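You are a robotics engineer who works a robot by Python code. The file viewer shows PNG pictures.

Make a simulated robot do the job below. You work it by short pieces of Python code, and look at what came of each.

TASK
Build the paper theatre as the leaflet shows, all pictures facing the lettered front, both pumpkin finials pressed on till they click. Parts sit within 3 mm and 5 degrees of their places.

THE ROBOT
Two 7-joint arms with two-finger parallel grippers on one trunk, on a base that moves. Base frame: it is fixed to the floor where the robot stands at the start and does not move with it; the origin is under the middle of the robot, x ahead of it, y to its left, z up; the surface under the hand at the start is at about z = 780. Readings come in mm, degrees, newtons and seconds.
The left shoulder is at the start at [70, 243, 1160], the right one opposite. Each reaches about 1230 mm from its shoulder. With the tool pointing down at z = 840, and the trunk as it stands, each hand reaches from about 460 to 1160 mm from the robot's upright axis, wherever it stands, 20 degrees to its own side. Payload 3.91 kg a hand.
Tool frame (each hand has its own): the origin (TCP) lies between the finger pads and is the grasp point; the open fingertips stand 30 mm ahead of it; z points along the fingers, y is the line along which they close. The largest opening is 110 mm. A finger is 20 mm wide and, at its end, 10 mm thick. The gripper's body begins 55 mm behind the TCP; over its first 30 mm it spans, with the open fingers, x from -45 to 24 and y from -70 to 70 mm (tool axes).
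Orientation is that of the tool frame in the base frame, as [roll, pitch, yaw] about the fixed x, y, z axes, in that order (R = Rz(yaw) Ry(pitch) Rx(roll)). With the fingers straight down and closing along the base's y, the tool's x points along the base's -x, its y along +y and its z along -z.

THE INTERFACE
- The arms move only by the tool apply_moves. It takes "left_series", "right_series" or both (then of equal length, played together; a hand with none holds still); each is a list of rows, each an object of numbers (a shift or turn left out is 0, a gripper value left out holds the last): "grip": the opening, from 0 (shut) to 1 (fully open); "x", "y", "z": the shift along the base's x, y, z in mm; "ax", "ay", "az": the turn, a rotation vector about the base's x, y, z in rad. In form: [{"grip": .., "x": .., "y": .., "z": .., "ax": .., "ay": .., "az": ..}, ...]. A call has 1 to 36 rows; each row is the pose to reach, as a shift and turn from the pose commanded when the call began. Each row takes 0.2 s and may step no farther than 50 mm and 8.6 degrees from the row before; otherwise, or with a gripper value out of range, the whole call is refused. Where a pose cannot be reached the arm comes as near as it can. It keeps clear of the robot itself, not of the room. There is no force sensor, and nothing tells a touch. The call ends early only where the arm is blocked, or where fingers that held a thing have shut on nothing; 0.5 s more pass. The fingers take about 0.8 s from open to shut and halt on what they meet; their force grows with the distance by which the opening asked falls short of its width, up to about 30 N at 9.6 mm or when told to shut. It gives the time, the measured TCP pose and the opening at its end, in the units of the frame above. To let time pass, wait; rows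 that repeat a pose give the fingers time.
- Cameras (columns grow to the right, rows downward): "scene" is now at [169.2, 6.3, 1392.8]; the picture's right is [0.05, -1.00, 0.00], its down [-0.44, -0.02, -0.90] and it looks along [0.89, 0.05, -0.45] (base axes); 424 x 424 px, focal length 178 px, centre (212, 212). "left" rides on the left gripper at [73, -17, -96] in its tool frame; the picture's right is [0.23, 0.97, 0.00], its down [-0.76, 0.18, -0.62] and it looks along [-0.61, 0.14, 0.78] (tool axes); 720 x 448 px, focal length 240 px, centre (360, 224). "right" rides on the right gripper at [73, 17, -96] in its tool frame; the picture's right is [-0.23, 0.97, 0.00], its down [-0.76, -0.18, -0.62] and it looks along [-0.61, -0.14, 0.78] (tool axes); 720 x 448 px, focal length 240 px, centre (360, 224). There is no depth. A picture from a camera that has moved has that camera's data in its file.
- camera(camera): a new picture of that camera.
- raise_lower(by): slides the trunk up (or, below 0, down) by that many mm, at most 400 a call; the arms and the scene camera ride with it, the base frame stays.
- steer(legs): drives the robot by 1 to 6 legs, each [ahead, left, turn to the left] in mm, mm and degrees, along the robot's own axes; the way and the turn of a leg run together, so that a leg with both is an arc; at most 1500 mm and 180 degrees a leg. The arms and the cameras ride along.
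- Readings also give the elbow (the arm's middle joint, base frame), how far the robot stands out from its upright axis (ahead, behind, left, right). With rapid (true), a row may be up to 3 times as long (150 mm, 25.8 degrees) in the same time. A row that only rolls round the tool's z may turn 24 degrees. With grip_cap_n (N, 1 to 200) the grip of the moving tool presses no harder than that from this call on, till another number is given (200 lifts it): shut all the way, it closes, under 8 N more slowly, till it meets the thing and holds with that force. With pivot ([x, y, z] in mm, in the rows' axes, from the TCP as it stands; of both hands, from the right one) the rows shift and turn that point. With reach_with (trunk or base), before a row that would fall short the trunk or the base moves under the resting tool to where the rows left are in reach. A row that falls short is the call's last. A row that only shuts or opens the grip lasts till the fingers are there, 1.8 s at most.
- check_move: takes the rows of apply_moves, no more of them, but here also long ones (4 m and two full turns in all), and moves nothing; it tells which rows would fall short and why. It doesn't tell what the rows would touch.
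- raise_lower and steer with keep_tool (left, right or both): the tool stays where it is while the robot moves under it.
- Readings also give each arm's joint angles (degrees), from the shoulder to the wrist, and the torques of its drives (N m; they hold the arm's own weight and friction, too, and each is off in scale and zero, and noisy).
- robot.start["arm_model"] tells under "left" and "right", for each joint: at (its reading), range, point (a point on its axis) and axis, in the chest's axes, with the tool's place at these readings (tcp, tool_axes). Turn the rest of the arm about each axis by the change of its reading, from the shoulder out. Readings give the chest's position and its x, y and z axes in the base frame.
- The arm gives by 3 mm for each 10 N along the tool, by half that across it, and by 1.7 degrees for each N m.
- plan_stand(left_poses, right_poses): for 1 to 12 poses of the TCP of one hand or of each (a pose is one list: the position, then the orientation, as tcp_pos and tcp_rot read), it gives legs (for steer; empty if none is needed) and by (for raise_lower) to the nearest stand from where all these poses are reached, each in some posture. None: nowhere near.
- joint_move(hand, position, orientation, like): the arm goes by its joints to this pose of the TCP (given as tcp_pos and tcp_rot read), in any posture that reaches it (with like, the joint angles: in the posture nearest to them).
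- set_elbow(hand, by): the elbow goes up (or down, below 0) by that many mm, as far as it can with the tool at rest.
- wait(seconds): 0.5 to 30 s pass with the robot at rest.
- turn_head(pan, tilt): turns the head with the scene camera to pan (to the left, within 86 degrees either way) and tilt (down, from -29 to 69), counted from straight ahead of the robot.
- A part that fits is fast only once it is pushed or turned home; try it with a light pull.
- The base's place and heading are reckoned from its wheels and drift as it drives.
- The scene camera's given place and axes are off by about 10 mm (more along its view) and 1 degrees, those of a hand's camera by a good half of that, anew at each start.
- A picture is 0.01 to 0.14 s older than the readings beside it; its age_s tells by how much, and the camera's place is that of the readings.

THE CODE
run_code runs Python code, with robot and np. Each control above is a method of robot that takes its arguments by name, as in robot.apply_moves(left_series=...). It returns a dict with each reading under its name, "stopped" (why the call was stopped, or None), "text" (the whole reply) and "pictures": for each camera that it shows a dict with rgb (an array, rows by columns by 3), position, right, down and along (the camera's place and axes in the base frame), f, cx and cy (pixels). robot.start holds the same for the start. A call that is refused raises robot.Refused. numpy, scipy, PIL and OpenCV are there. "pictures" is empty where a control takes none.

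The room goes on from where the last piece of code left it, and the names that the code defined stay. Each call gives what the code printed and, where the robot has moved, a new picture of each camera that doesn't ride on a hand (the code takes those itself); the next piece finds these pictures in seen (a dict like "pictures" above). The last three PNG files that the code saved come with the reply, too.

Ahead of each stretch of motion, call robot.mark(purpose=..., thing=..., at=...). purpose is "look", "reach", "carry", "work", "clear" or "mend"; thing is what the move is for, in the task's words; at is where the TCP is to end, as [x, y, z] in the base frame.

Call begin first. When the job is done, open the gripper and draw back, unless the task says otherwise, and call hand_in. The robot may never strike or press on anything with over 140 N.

Request:
begin()

```text
The code runs in /workdir/runs/start0.
clock: 0.0
left_tcp_pos: [738.4, 376.1, 1112.3]
left_tcp_rot: [-180.0, -0.1, 179.9]
left_grip_width: 109.8
left_joint angles: [74.8, 56.4, -52.9, 106.1, 87.9, -115.3, 46.4]
left_joint torques: [38.13, 7.98, 14.37, -0.92, 0.04, -0.56, 0.09]
left_elbow: [389.0, 676.5, 1095.5]
right_tcp_pos: [836.7, -296.3, 1107.9]
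right_tcp_rot: [-179.9, -0.1, -179.9]
right_grip_width: 110.1
right_joint angles: [81.7, 45.0, -61.9, 93.1, -95.4, 112.1, -134.5]
right_joint torques: [45.98, 5.07, 20.31, 1.56, -0.12, 0.08, -0.07]
right_elbow: [475.2, -603.3, 1118.9]
trunk travel left (down, up): [-605.0, 335.0]
robot x, y, heading: [1.9, 4.4, -0.1]
stands out: [902.0, 270.0, 775.0, 699.0]
chest position: [11.8, 0.1, 1159.1]
chest axes: [[1.0, 0.0, -0.01], [0.0, 1.0, -0.0006], [0.01, 0.0006, 1.0]]
head pan, tilt: [2.9, 25.9]
at 0 s; pictures: scene
```

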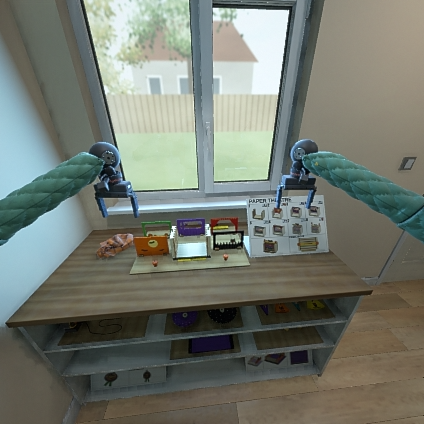

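```python
from PIL import Image
import json
print({k:v for k,v in robot.start.items() if k not in('pictures','text')})
def save(p,name,scale=1,crop=None):
    im=Image.fromarray(p['rgb'])
    if crop: im=im.crop(crop)
    if scale!=1: im=im.resize((int(im.width*scale),int(im.height*scale)),Image.LANCZOS)
    im.save(name)
P={}
for c in ['scene','left','right']:
    r=robot.camera(camera=c); p=r['pictures'][c]; P[c]=p
    print(c,{k:v for k,v in p.items() if k!='rgb'})
save(P['scene'],'s.png',5,(90,180,340,290))
save(P['left'],'l.png',2);save(P['right'],'r.png',2)
```

```text
{'stopped': None, 'clock': 0.0, 'left_tcp_pos': [738.4, 376.1, 1112.3], 'left_tcp_rot': [-180.0, -0.1, 179.9], 'left_grip_width': 109.8, 'left_joint angles': [74.8, 56.4, -52.9, 106.1, 87.9, -115.3, 46.4], 'left_joint torques': [38.13, 7.98, 14.37, -0.92, 0.04, -0.56, 0.09], 'left_elbow': [389.0, 676.5, 1095.5], 'right_tcp_pos': [836.7, -296.3, 1107.9], 'right_tcp_rot': [-179.9, -0.1, -179.9], 'right_grip_width': 110.1, 'right_joint angles': [81.7, 45.0, -61.9, 93.1, -95.4, 112.1, -134.5], 'right_joint torques': [45.98, 5.07, 20.31, 1.56, -0.12, 0.08, -0.07], 'right_elbow': [475.2, -603.3, 1118.9], 'trunk travel left (down, up)': [-605.0, 335.0], 'robot x, y, heading': [1.9, 4.4, -0.1], 'stands out': [902.0, 270.0, 775.0, 699.0], 'chest position': [11.8, 0.1, 1159.1], 'chest axes': [[1.0, 0.0, -0.01], [0.0, 1.0, -0.0006], [0.01, 0.0006, 1.0]], 'head pan, tilt': [2.9, 25.9], 'arm_model': {'left': {'at': [74.78, 56.42, -52.88, 106.09, 87.89, -115.29, 46.36], 'range': [[-66.0, 170.0], [-23.0, 147.0], [-147.0, 147.0], [2.0, 144.0], [-164.0, 164.0], [-115.0, 115.0], [-172.0, 172.0]], 'point': [[58.4, 155.1, 1.4], [58.4, 241.8, 1.5], [145.3, 376.9, -21.1], [377.4, 676.0, -58.4], [503.0, 596.5, 10.8], [712.1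, 374.2, 159.5], [713.1, 374.3, 104.5]], 'axis': [[0.0, -1.0, -0.0006], [0.2528, -0.0006, 0.9675], [-0.5351, -0.8332, 0.1393], [0.2848, -0.3332, -0.8988], [-0.6159, 0.6549, -0.4379], [-0.7236, -0.6901, -0.0145], [-0.0187, -0.0013, 0.9998]], 'slides': [False, False, False, False, False, False, False], 'tcp': [715.6, 374.4, -30.5], 'tool_axes': [[-0.9998, 0.0, -0.0187], [0.0, 1.0, 0.0013], [0.0187, 0.0013, -0.9998]]}, 'right': {'at': [81.72, 45.04, -61.85, 93.14, -95.45, 112.12, -134.51], 'range': [[-66.0, 170.0], [-23.0, 147.0], [-147.0, 147.0], [2.0, 144.0], [-164.0, 164.0], [-115.0, 115.0], [-172.0, 172.0]], 'point': [[58.4, -156.6, 1.2], [58.4, -243.2, 1.2], [172.1, -358.0, -14.3], [462.4, -602.8, -36.0], [592.3, -522.2, 23.3], [810.3, -297.9, 155.3], [811.4, -297.9, 100.3]], 'axis': [[0.0, -1.0, -0.0006], [-0.1341, 0.0006, -0.991], [0.7002, -0.7076, -0.0952], [-0.2125, -0.3339, 0.9183], [0.6422, 0.6606, 0.3888], [-0.713, 0.701, -0.0135], [0.019, 0.0, -0.9998]], 'slides': [False, False, False, False, False, False, False], 'tcp': [813.9, -297.9, -34.7], 'tool_axes': [[-0.9998, 0.0, -0.019], [0.0, 1.0, 0.0], [0.019, 0.0, -0.9998]]}}}
scene {'position': array([ 169.2,    6.3, 1392.8]), 'right': array([ 5.120e-02, -9.987e-01,  1.000e-04]), 'down': array([-0.4446, -0.0229, -0.8954]), 'along': array([ 0.8943,  0.0458, -0.4452]), 'f': 178.0, 'cx': 212.0, 'cy': 212.0, 'age_s': 0.024}
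left {'position': array([ 666.3,  359.8, 1210.1]), 'right': array([-2.283e-01,  9.735e-01,  6.000e-04]), 'down': array([0.763 , 0.1786, 0.6212]), 'along': array([ 0.6048,  0.1423, -0.7836]), 'f': 240.0, 'cx': 360.0, 'cy': 224.0, 'age_s': 0.036}
right {'position': array([ 763.2, -280.4, 1201.6]), 'right': array([ 0.2277,  0.9737, -0.0012]), 'down': array([ 0.7622, -0.1775,  0.6225]), 'along': array([ 0.606 , -0.1427, -0.7825]), 'f': 240.0, 'cx': 360.0, 'cy': 224.0, 'age_s': 0.047}
at 0 s; pictures: s.png, l.png, r.png
```

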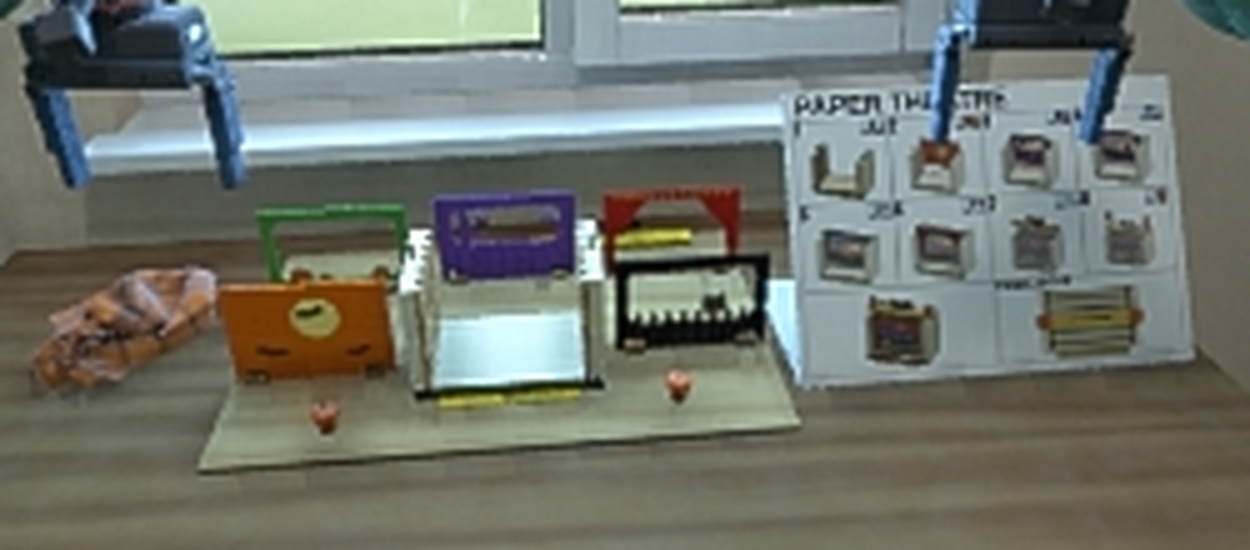

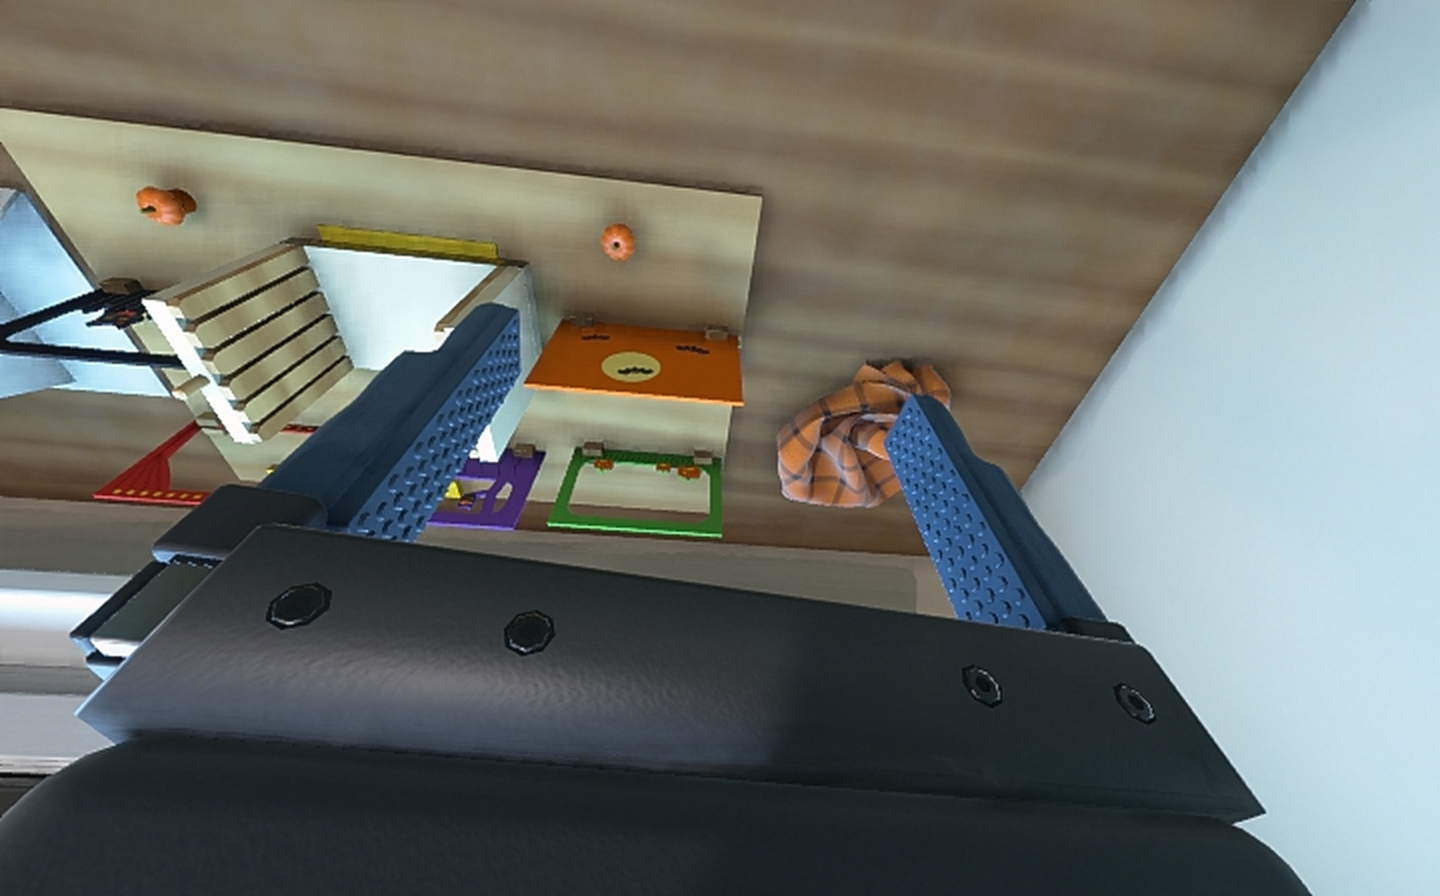

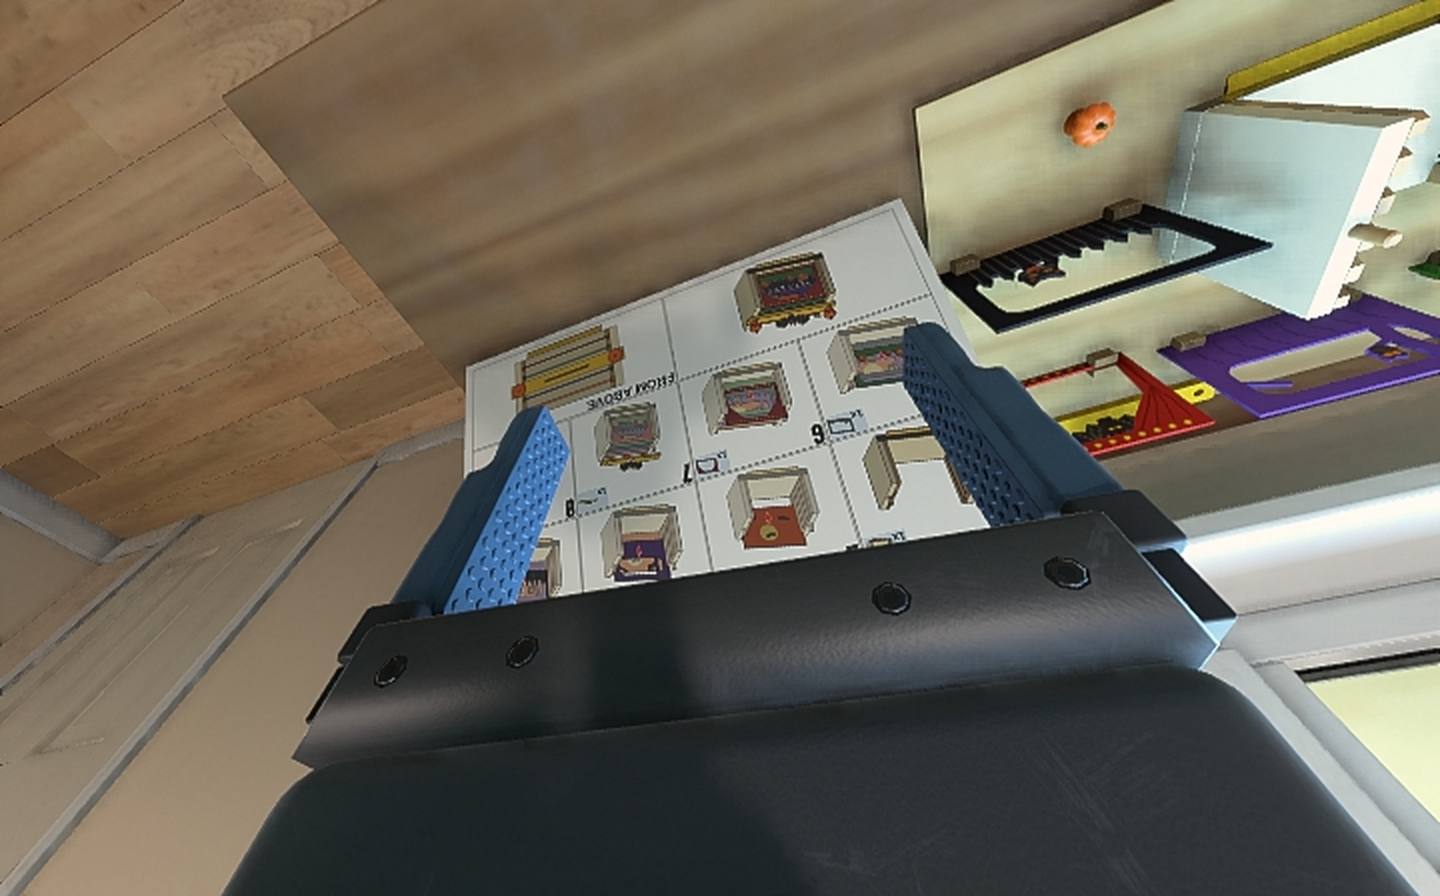

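```python
def save(p,name,scale=1,crop=None,rot=0):
    im=Image.fromarray(p['rgb'])
    if crop: im=im.crop(crop)
    if scale!=1: im=im.resize((int(im.width*scale),int(im.height*scale)),Image.BICUBIC)
    if rot: im=im.rotate(rot,expand=True)
    im.save(name)
save(P['right'],'r.png',5,(220,90,500,310),180)
save(P['right'],'r2.png',5,(450,0,720,240),180)
save(P['left'],'l.png',4,(0,70,390,280),180)
```

```text
at 0 s; pictures: r.png, r2.png, l.png
```

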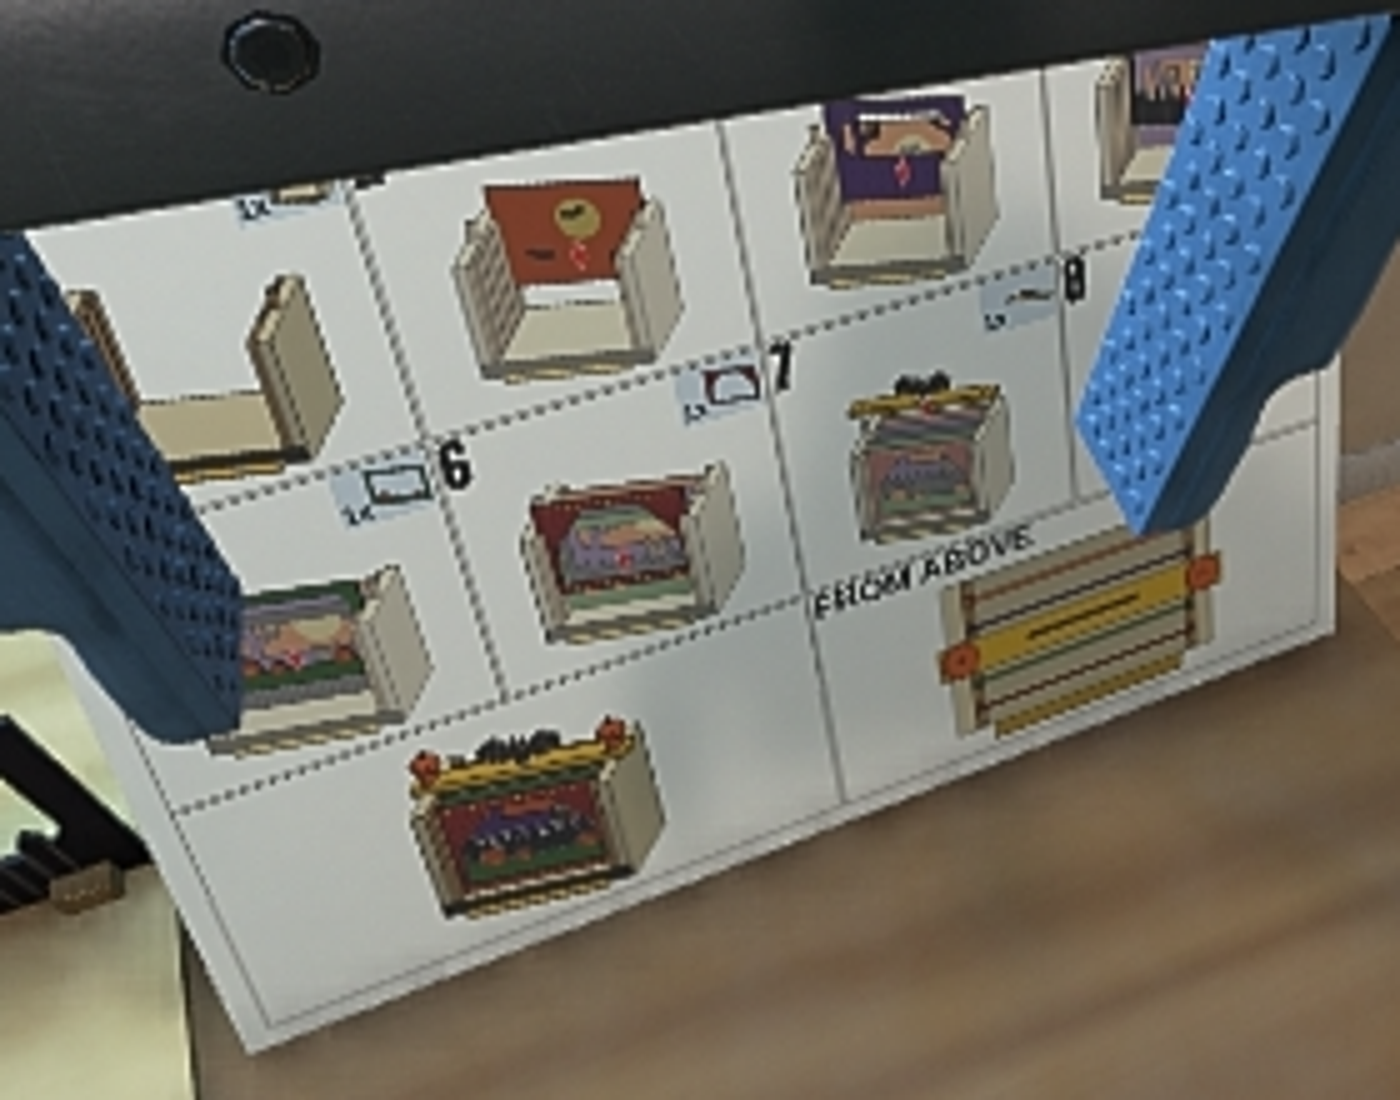

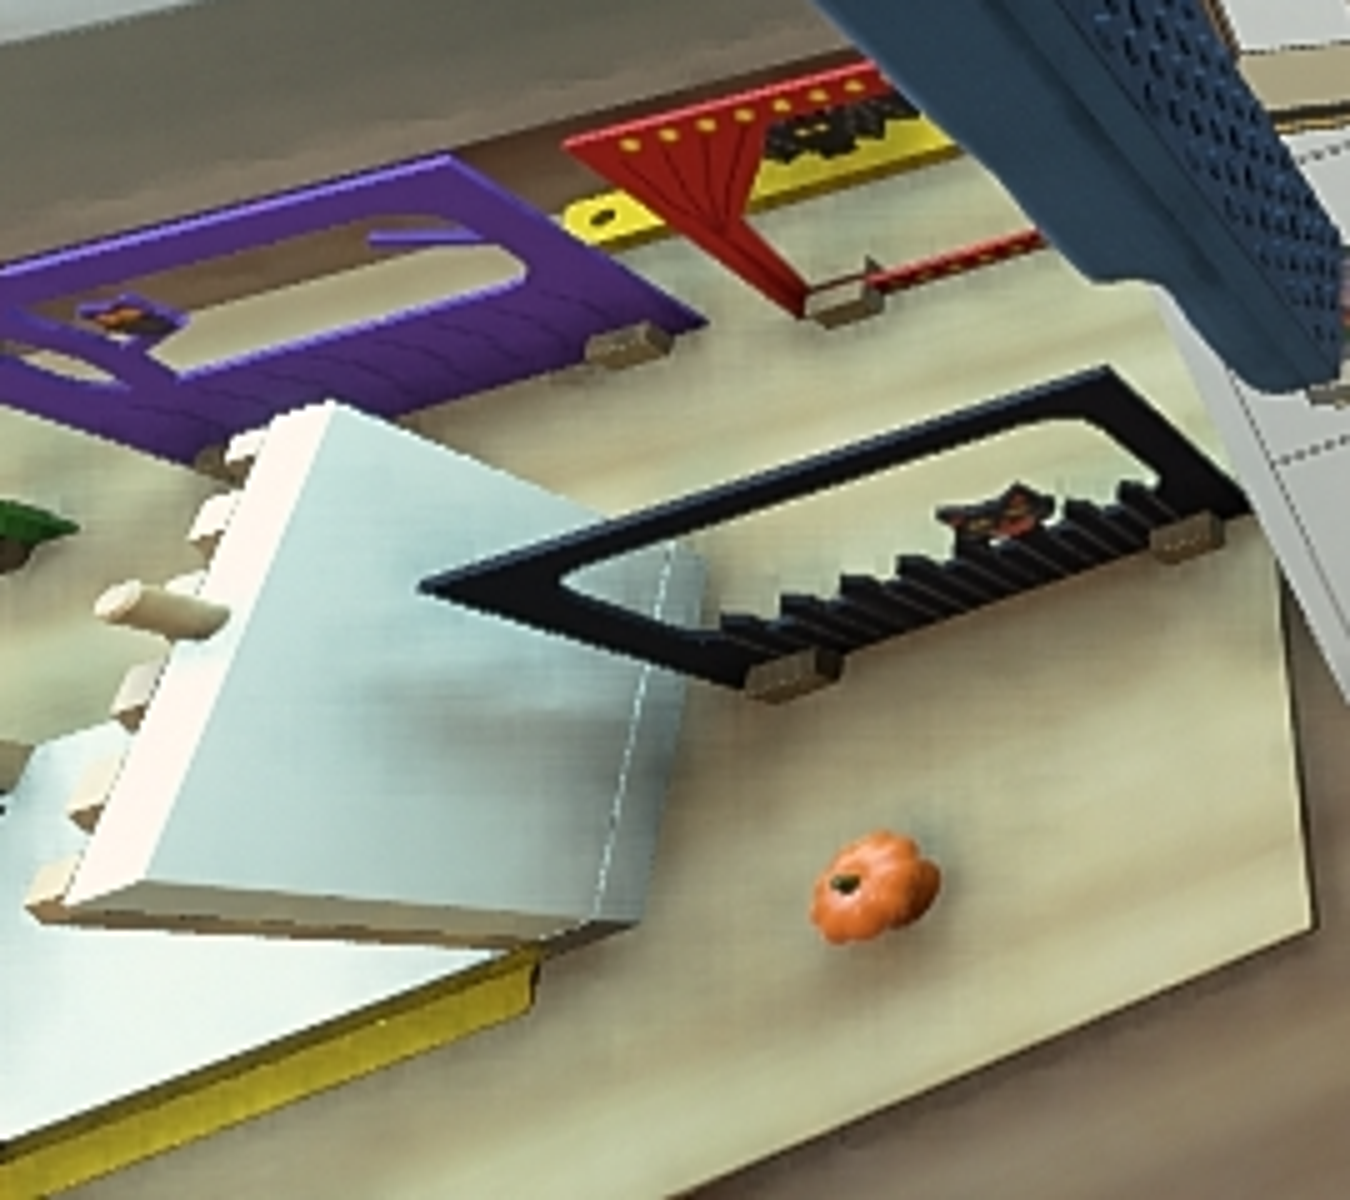

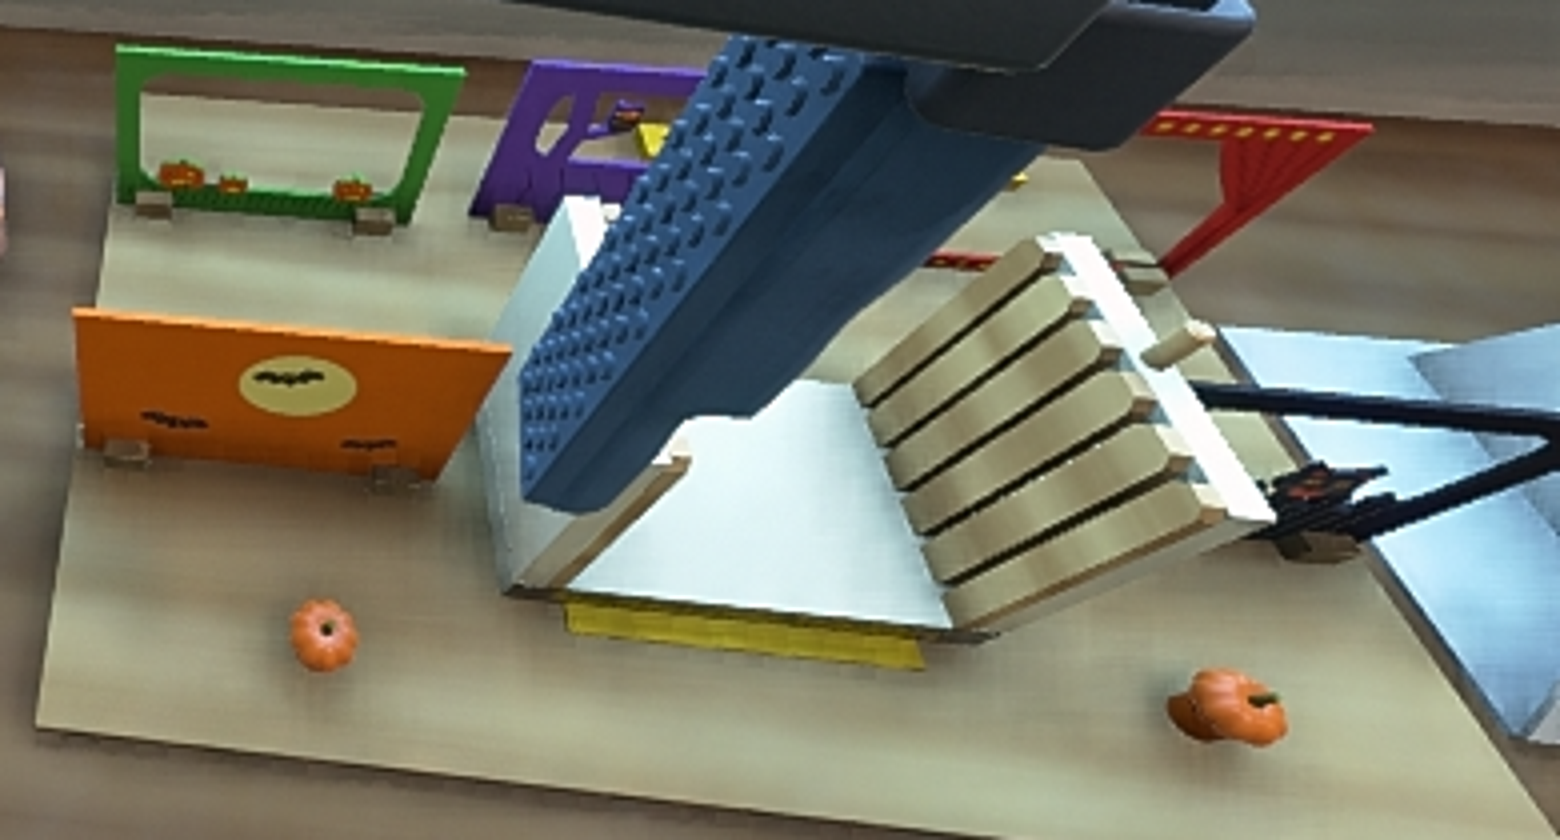

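```python
def ray(p,u,v):
    d=p['along']+p['right']*(u-p['cx'])/p['f']+p['down']*(v-p['cy'])/p['f']
    return np.array(p['position'],float),d/np.linalg.norm(d)
def onz(p,u,v,z):
    o,d=ray(p,u,v); return o+d*(z-o[2])/d[2]
def tri(*obs):
    A=np.zeros((3,3));b=np.zeros(3);R=[]
    for p,u,v in obs:
        o,d=ray(p,u,v);M=np.eye(3)-np.outer(d,d);A+=M;b+=M@o;R.append((o,M))
    x=np.linalg.solve(A,b)
    return x,[round(float(np.linalg.norm(M@(x-o))),1) for o,M in R]
def proj(p,X):
    d=np.array(X,float)-p['position']
    z=d@p['along'];return np.stack([p['cx']+p['f']*(d@p['right'])/z,p['cy']+p['f']*(d@p['down'])/z],-1)
np.set_printoptions(precision=1,suppress=True)
L=lambda x,y:(P['left'],390-x/4,280-y/4)
Rr=lambda x,y:(P['right'],720-x/5,240-y/5)
S=lambda x,y:(P['scene'],90+x/5,180+y/5)
print('pumpR stem',tri(L(1275,697),Rr(842,884)),tri(L(1275,697),Rr(842,884),S(680,370)))
print('peg top',tri(L(1200,333),Rr(118,600)))
print('wallR top front outer',tri(L(1272,521),Rr(145,880)))
print('wallR top back outer',tri(L(1087,236),Rr(335,402)))
print('base front right bottom',tri(L(990,643),Rr(638,922)))
print('yellow plate right',tri(L(924,669),Rr(533,1000)))
print('red TR',tri(L(1373,125),S(742,187)))
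print('red TL',tri(Rr(566,143),S(603,193)))
print('black TL',tri(Rr(420,585),S(614,262)))
print('black TR',tri(Rr(1108,368),S(770,254)))
print('purple TR',tri(Rr(450,155),S(575,193)))
print('purple TL',tri(L(533,62),S(434,197)))
print('green TL',tri(L(117,46),S(257,211)),'TR',tri(L(465,70),S(404,205)))
print('orange TL',tri(L(74,311),S(218,287)),'TR',tri(L(512,348),S(388,280)))
print('pumpL',tri(L(327,628),S(324,402)))
for n,o in dict(matFL=L(37,726),matFR=Rr(1311,928),matFRs=S(800,425),matFLs=S(198,468),oBL=L(86,449),oBR=L(437,482),gBL=L(118,203),gBR=L(410,224),pBL=L(470,214),pBR=Rr(708,322),rBL=Rr(800,316),kBL=Rr(745,690),kBR=Rr(1255,510)).items(): print(n,onz(*o,783))
```

```text
pumpR stem (array([849.2, -41.1, 819.2]), [2.2, 2.2]) (array([849.9, -34.7, 823.2]), [5.2, 7.1, 9.5])
peg top (array([914.1,  47.9, 935.8]), [0.7, 0.7])
wallR top front outer (array([860.8,  33.6, 915.7]), [0.6, 0.6])
wallR top back outer (array([969.4,  49.3, 916.4]), [2.0, 2.0])
base front right bottom (array([860. ,  32.3, 787.9]), [2.0, 2.0])
yellow plate right (array([846.7,  57.9, 782.3]), [3.6, 3.6])
red TR (array([1071.4,  -98.3,  912.9]), [0.1, 0.1])
red TL (array([1076.1,   58.4,  891. ]), [6.9, 6.9])
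black TL (array([930.2,  38.3, 892.3]), [6.1, 6.1])
black TR (array([ 951.1, -122.5,  894.4]), [6.3, 6.3])
purple TR (array([1078.6,   92. ,  890.1]), [5.6, 5.6])
purple TL (array([1037.4,  249.7,  908.1]), [0.8, 0.8])
green TL (array([1010.3,  442.6,  901.1]), [0.6, 0.6]) TR (array([1025.8,  280.5,  905.1]), [0.9, 0.9])
orange TL (array([861.3, 421.9, 900.7]), [2.2, 2.2]) TR (array([881.2, 259.8, 901.5]), [0.8, 0.8])
pumpL (array([790.9, 305.1, 824.9]), [2.7, 2.7])
matFL [738.  411.1 783. ]
matFR [ 818.  -150.5  783. ]
matFRs [ 831.3 -143.   783. ]
matFLs [748.  410.2 783. ]
oBL [858.4 421.8 783. ]
oBR [879.7 257.8 783. ]
gBL [1010.8  442.   783. ]
gBR [1033.5  277.1  783. ]
pBL [1048.7  244.   783. ]
pBR [1066.9   78.4  783. ]
rBL [1061.6   44.7  783. ]
kBL [922.5  25.4 783. ]
kBR [ 944.7 -129.3  783. ]
at 0 s; pictures: none, as the robot has not moved
```

```python
s=P['scene']
for n,uv in dict(FL=(7,322),FR=(372,290),BL=(93,230),BR=(322,240)).items(): print(n,onz(s,*uv,780))
print('left cam table back-left',onz(P['left'],1022/2,492/2,780),onz(P['left'],1355/2,2/2,780),onz(P['left'],925/2,553/2,780),onz(P['left'],5/2,497/2,780))
print('right cam table corner',onz(P['right'],224/2,96/2,780),onz(P['right'],375/2,1,780))
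print('floor feet',onz(s,75,402,0),onz(s,320,376,0))
print('sill left', tri((P['left'],915/2,567/2),S(85,165)))
print('beam hole',onz(*Rr(603,216),788))
print('leaflet', onz(*S(803,388),780),onz(*S(1193,360),780))
save(s,'s.png',3)
print(robot.plan_stand(left_poses=[[1130,0,830,180,0,98],[1060,160,1060,180,0,98],[870,340,910,180,0,98],[850,-40,820,180,0,98]]))
print(robot.plan_stand(right_poses=[[1130,0,830,180,0,-82],[1070,-30,1060,180,0,-82],[850,-40,820,180,0,-82]],left_poses=[[1060,160,1060,180,0,98],[870,340,910,180,0,98]]))
```

```text
FL [513.2 731.5 780. ]
FR [ 714.7 -624.4  780. ]
BL [1101.4  819.6  780. ]
BR [1064.4 -595.   780. ]
left cam table back-left [980.8 816.5 780. ] [537.8 759.6 780. ] [1114.2  756.5  780. ] [1276.3 -409.4  780. ]
right cam table corner [ 699.1 -627.4  780. ] [ 680.8 -490.5  780. ]
floor feet [547.3 791.7   0. ] [ 734.8 -631.1    0. ]
sill left (array([ 874.1,  528.9, 1024.2]), [2.7, 2.7])
beam hole [1124.8  130.5  788. ]
leaflet [ 888.2 -154.2  780. ] [ 954.2 -575.4  780. ]
{'stopped': None, 'text': 'legs: [[300.0, 0.0, 0.0]]\nby: 0.0', 'legs': [[300.0, 0.0, 0.0]], 'by': 0.0, 'pictures': {}}
{'stopped': None, 'text': 'legs: [[300.0, 0.0, 0.0]]\nby: 0.0', 'legs': [[300.0, 0.0, 0.0]], 'by': 0.0, 'pictures': {}}
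at 0 s; pictures: scene, s.png
```

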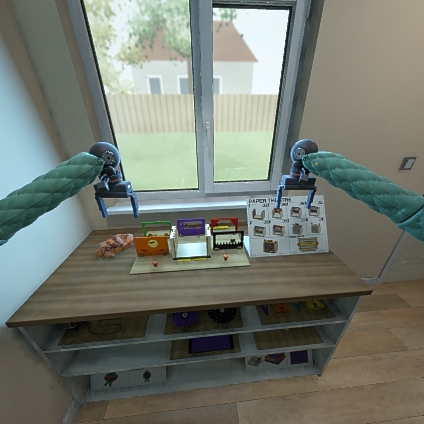

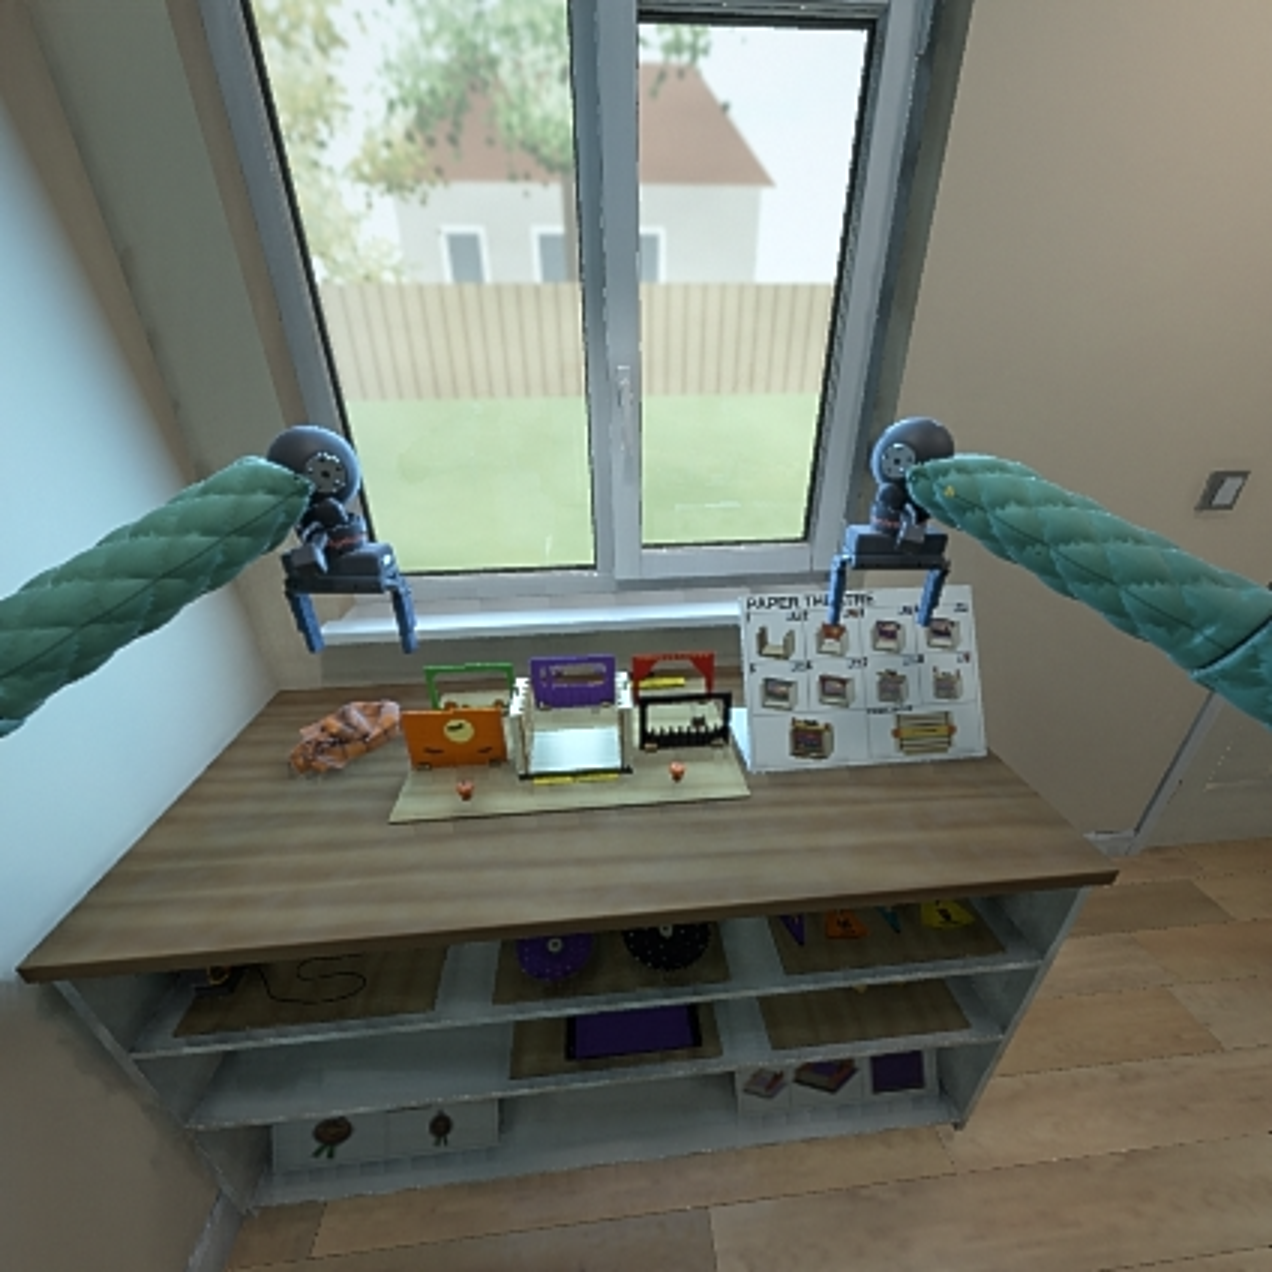

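```python
from scipy.spatial.transform import Rotation as Rot
print('skirting',onz(s,245/3,1215/3,0),onz(s,215/3,1271/3,0))
VIEWS=[]
def snap(c='left',tag=''):
    r=robot.camera(camera=c); p=dict(r['pictures'][c]); p['cam']=c; p['tag']=tag
    p['read']={k:v for k,v in r.items() if k not in('pictures','text')}
    p['last']=LAST
    VIEWS.append(p); return p
def show(r):
    global LAST
    LAST={k:v for k,v in r.items() if k not in('pictures','text')}
    print({k:LAST.get(k) for k in ['stopped','clock','left_tcp_pos','left_tcp_rot','left_grip_width','left_joint angles','left_joint torques','left_elbow','chest position']})
robot.mark(purpose='reach',thing='paper theatre parts',at=[898,226,1112])
r=robot.steer(legs=[[160,-150,0]],keep_tool='right'); print(r['text']); show(r)
a=snap('left','afterdrive'); b=snap('right','afterdrive')
print(a['read'],{k:a[k] for k in ['position','right','down','along']})
save(a,'l.png',2,rot=180);save(b,'r.png',2,rot=180)
```

```text
skirting [537.8 746.1   0. ] [469.2 749.7   0. ]
clock: 5.2
left_tcp_pos: [898.5, 225.0, 1111.8]
left_tcp_rot: [-180.0, 0.0, 179.7]
left_grip_width: 109.8
left_joint angles: [74.8, 56.3, -52.9, 106.0, 87.9, -115.3, 46.4]
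left_joint torques: [38.78, 7.69, 13.73, -1.21, -0.05, -0.6, 0.05]
left_elbow: [552.5, 525.0, 1095.1]
right_tcp_pos: [835.5, -297.4, 1108.4]
right_tcp_rot: [-179.9, -0.1, 180.0]
right_grip_width: 110.1
right_joint angles: [80.0, 41.1, -60.8, 115.5, -87.6, 113.5, -107.1]
right_joint torques: [42.52, 5.26, 18.02, -0.06, -0.17, 0.16, -0.26]
right_elbow: [652.2, -725.7, 1102.4]
trunk travel left (down, up): [-605.0, 335.0]
robot x, y, heading: [157.3, -150.5, -0.1]
stands out: [805.0, 270.0, 776.0, 666.0]
chest position: [169.8, -146.0, 1158.8]
chest axes: [[1.0, -0.0027, -0.0094], [0.0027, 1.0, -0.0013], [0.0094, 0.0013, 1.0]]
head pan, tilt: [2.9, 25.9]
{'stopped': None, 'clock': 5.2, 'left_tcp_pos': [898.5, 225.0, 1111.8], 'left_tcp_rot': [-180.0, 0.0, 179.7], 'left_grip_width': 109.8, 'left_joint angles': [74.8, 56.3, -52.9, 106.0, 87.9, -115.3, 46.4], 'left_joint torques': [38.78, 7.69, 13.73, -1.21, -0.05, -0.6, 0.05], 'left_elbow': [552.5, 525.0, 1095.1], 'chest position': [169.8, -146.0, 1158.8]}
{'stopped': None, 'taken': ''} {'position': array([ 825.4,  210.2, 1210. ]), 'right': array([-0.2,  1. , -0. ]), 'down': array([0.8, 0.2, 0.6]), 'along': array([ 0.6,  0.1, -0.8])}
at 5 s; pictures: scene, l.png, r.png
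```

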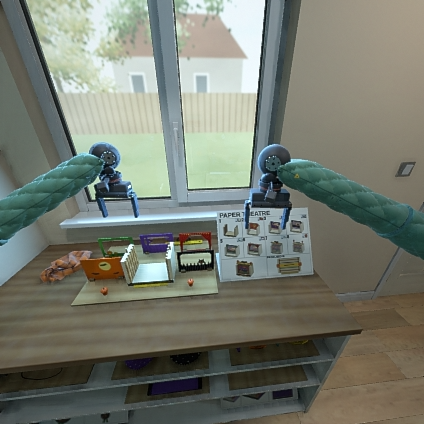

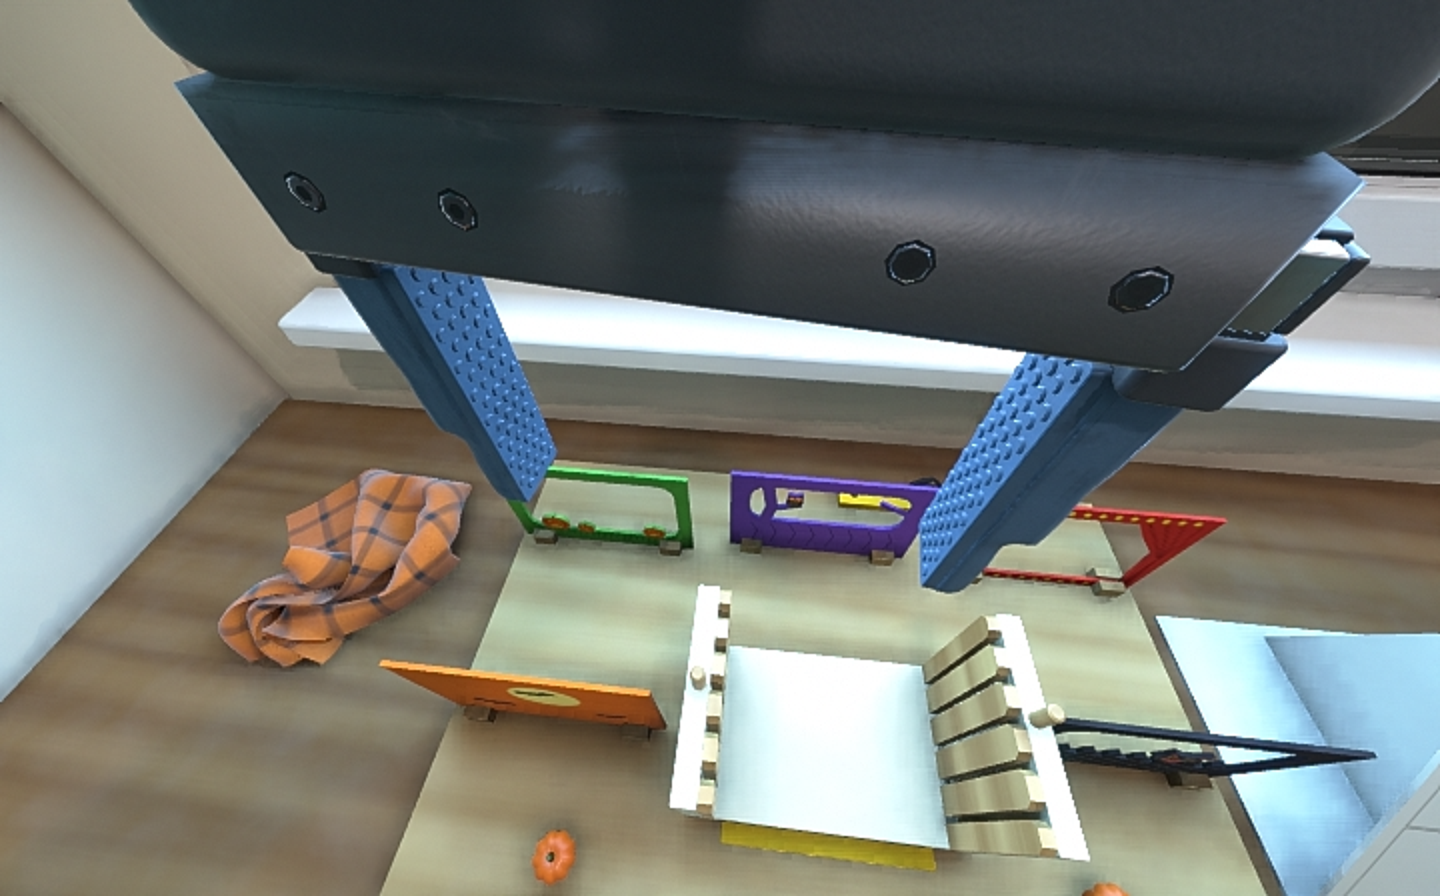

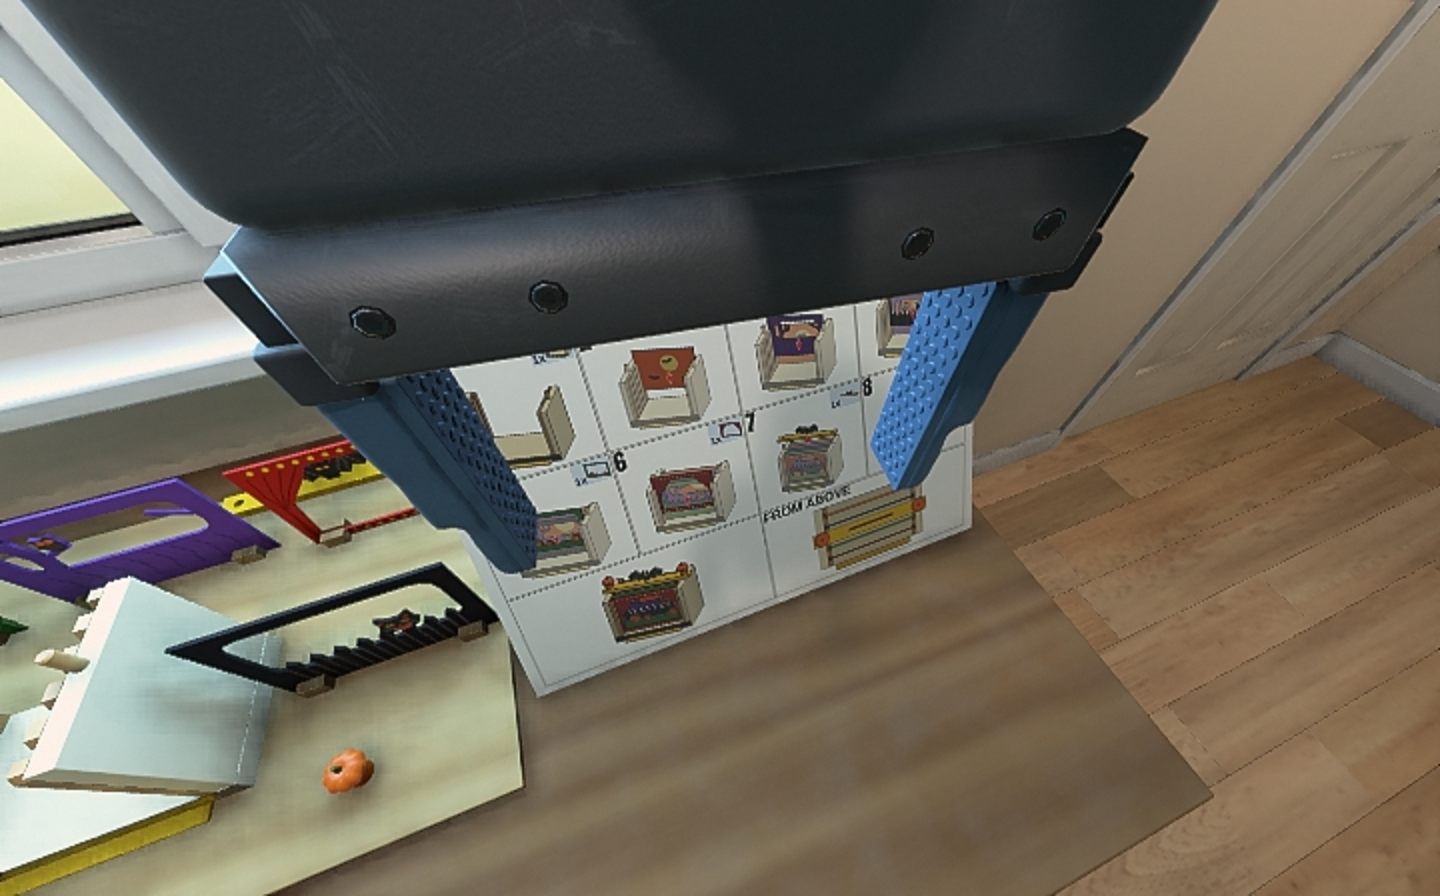

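```python
def avg(c,n=8):
    ims=[];ps=[]
    for i in range(n):
        p=robot.camera(camera=c)['pictures'][c]; ims.append(p['rgb'].astype(float)); ps.append(p['position'])
    q=dict(p); q['rgb']=np.clip(np.mean(ims,0)+.5,0,255).astype(np.uint8)
    return q,np.std(ims,0).mean(),np.std(ps,0)
s2,sd,ps=avg('scene');print(sd,ps)
a2,sd,ps=avg('left');print(sd,ps)
save(s2,'s.png',7,(120,200,320,305))
save(a2,'l.png',6,(320,280,560,440),180) if False else None
def saver(p,name,scale,crop):
    im=Image.fromarray(p['rgb'][::-1,::-1]).crop(crop); im.resize((im.width*scale,im.height*scale),Image.BICUBIC).save(name)
saver(a2,'l.png',6,(320,280,560,440))
saver(a2,'l2.png',4,(180,220,620,380))
```

```text
0.6890373123876026 [0. 0. 0.]
4.5230345699059 [0. 0. 0.]
at 5 s; pictures: s.png, l.png, l2.png
```

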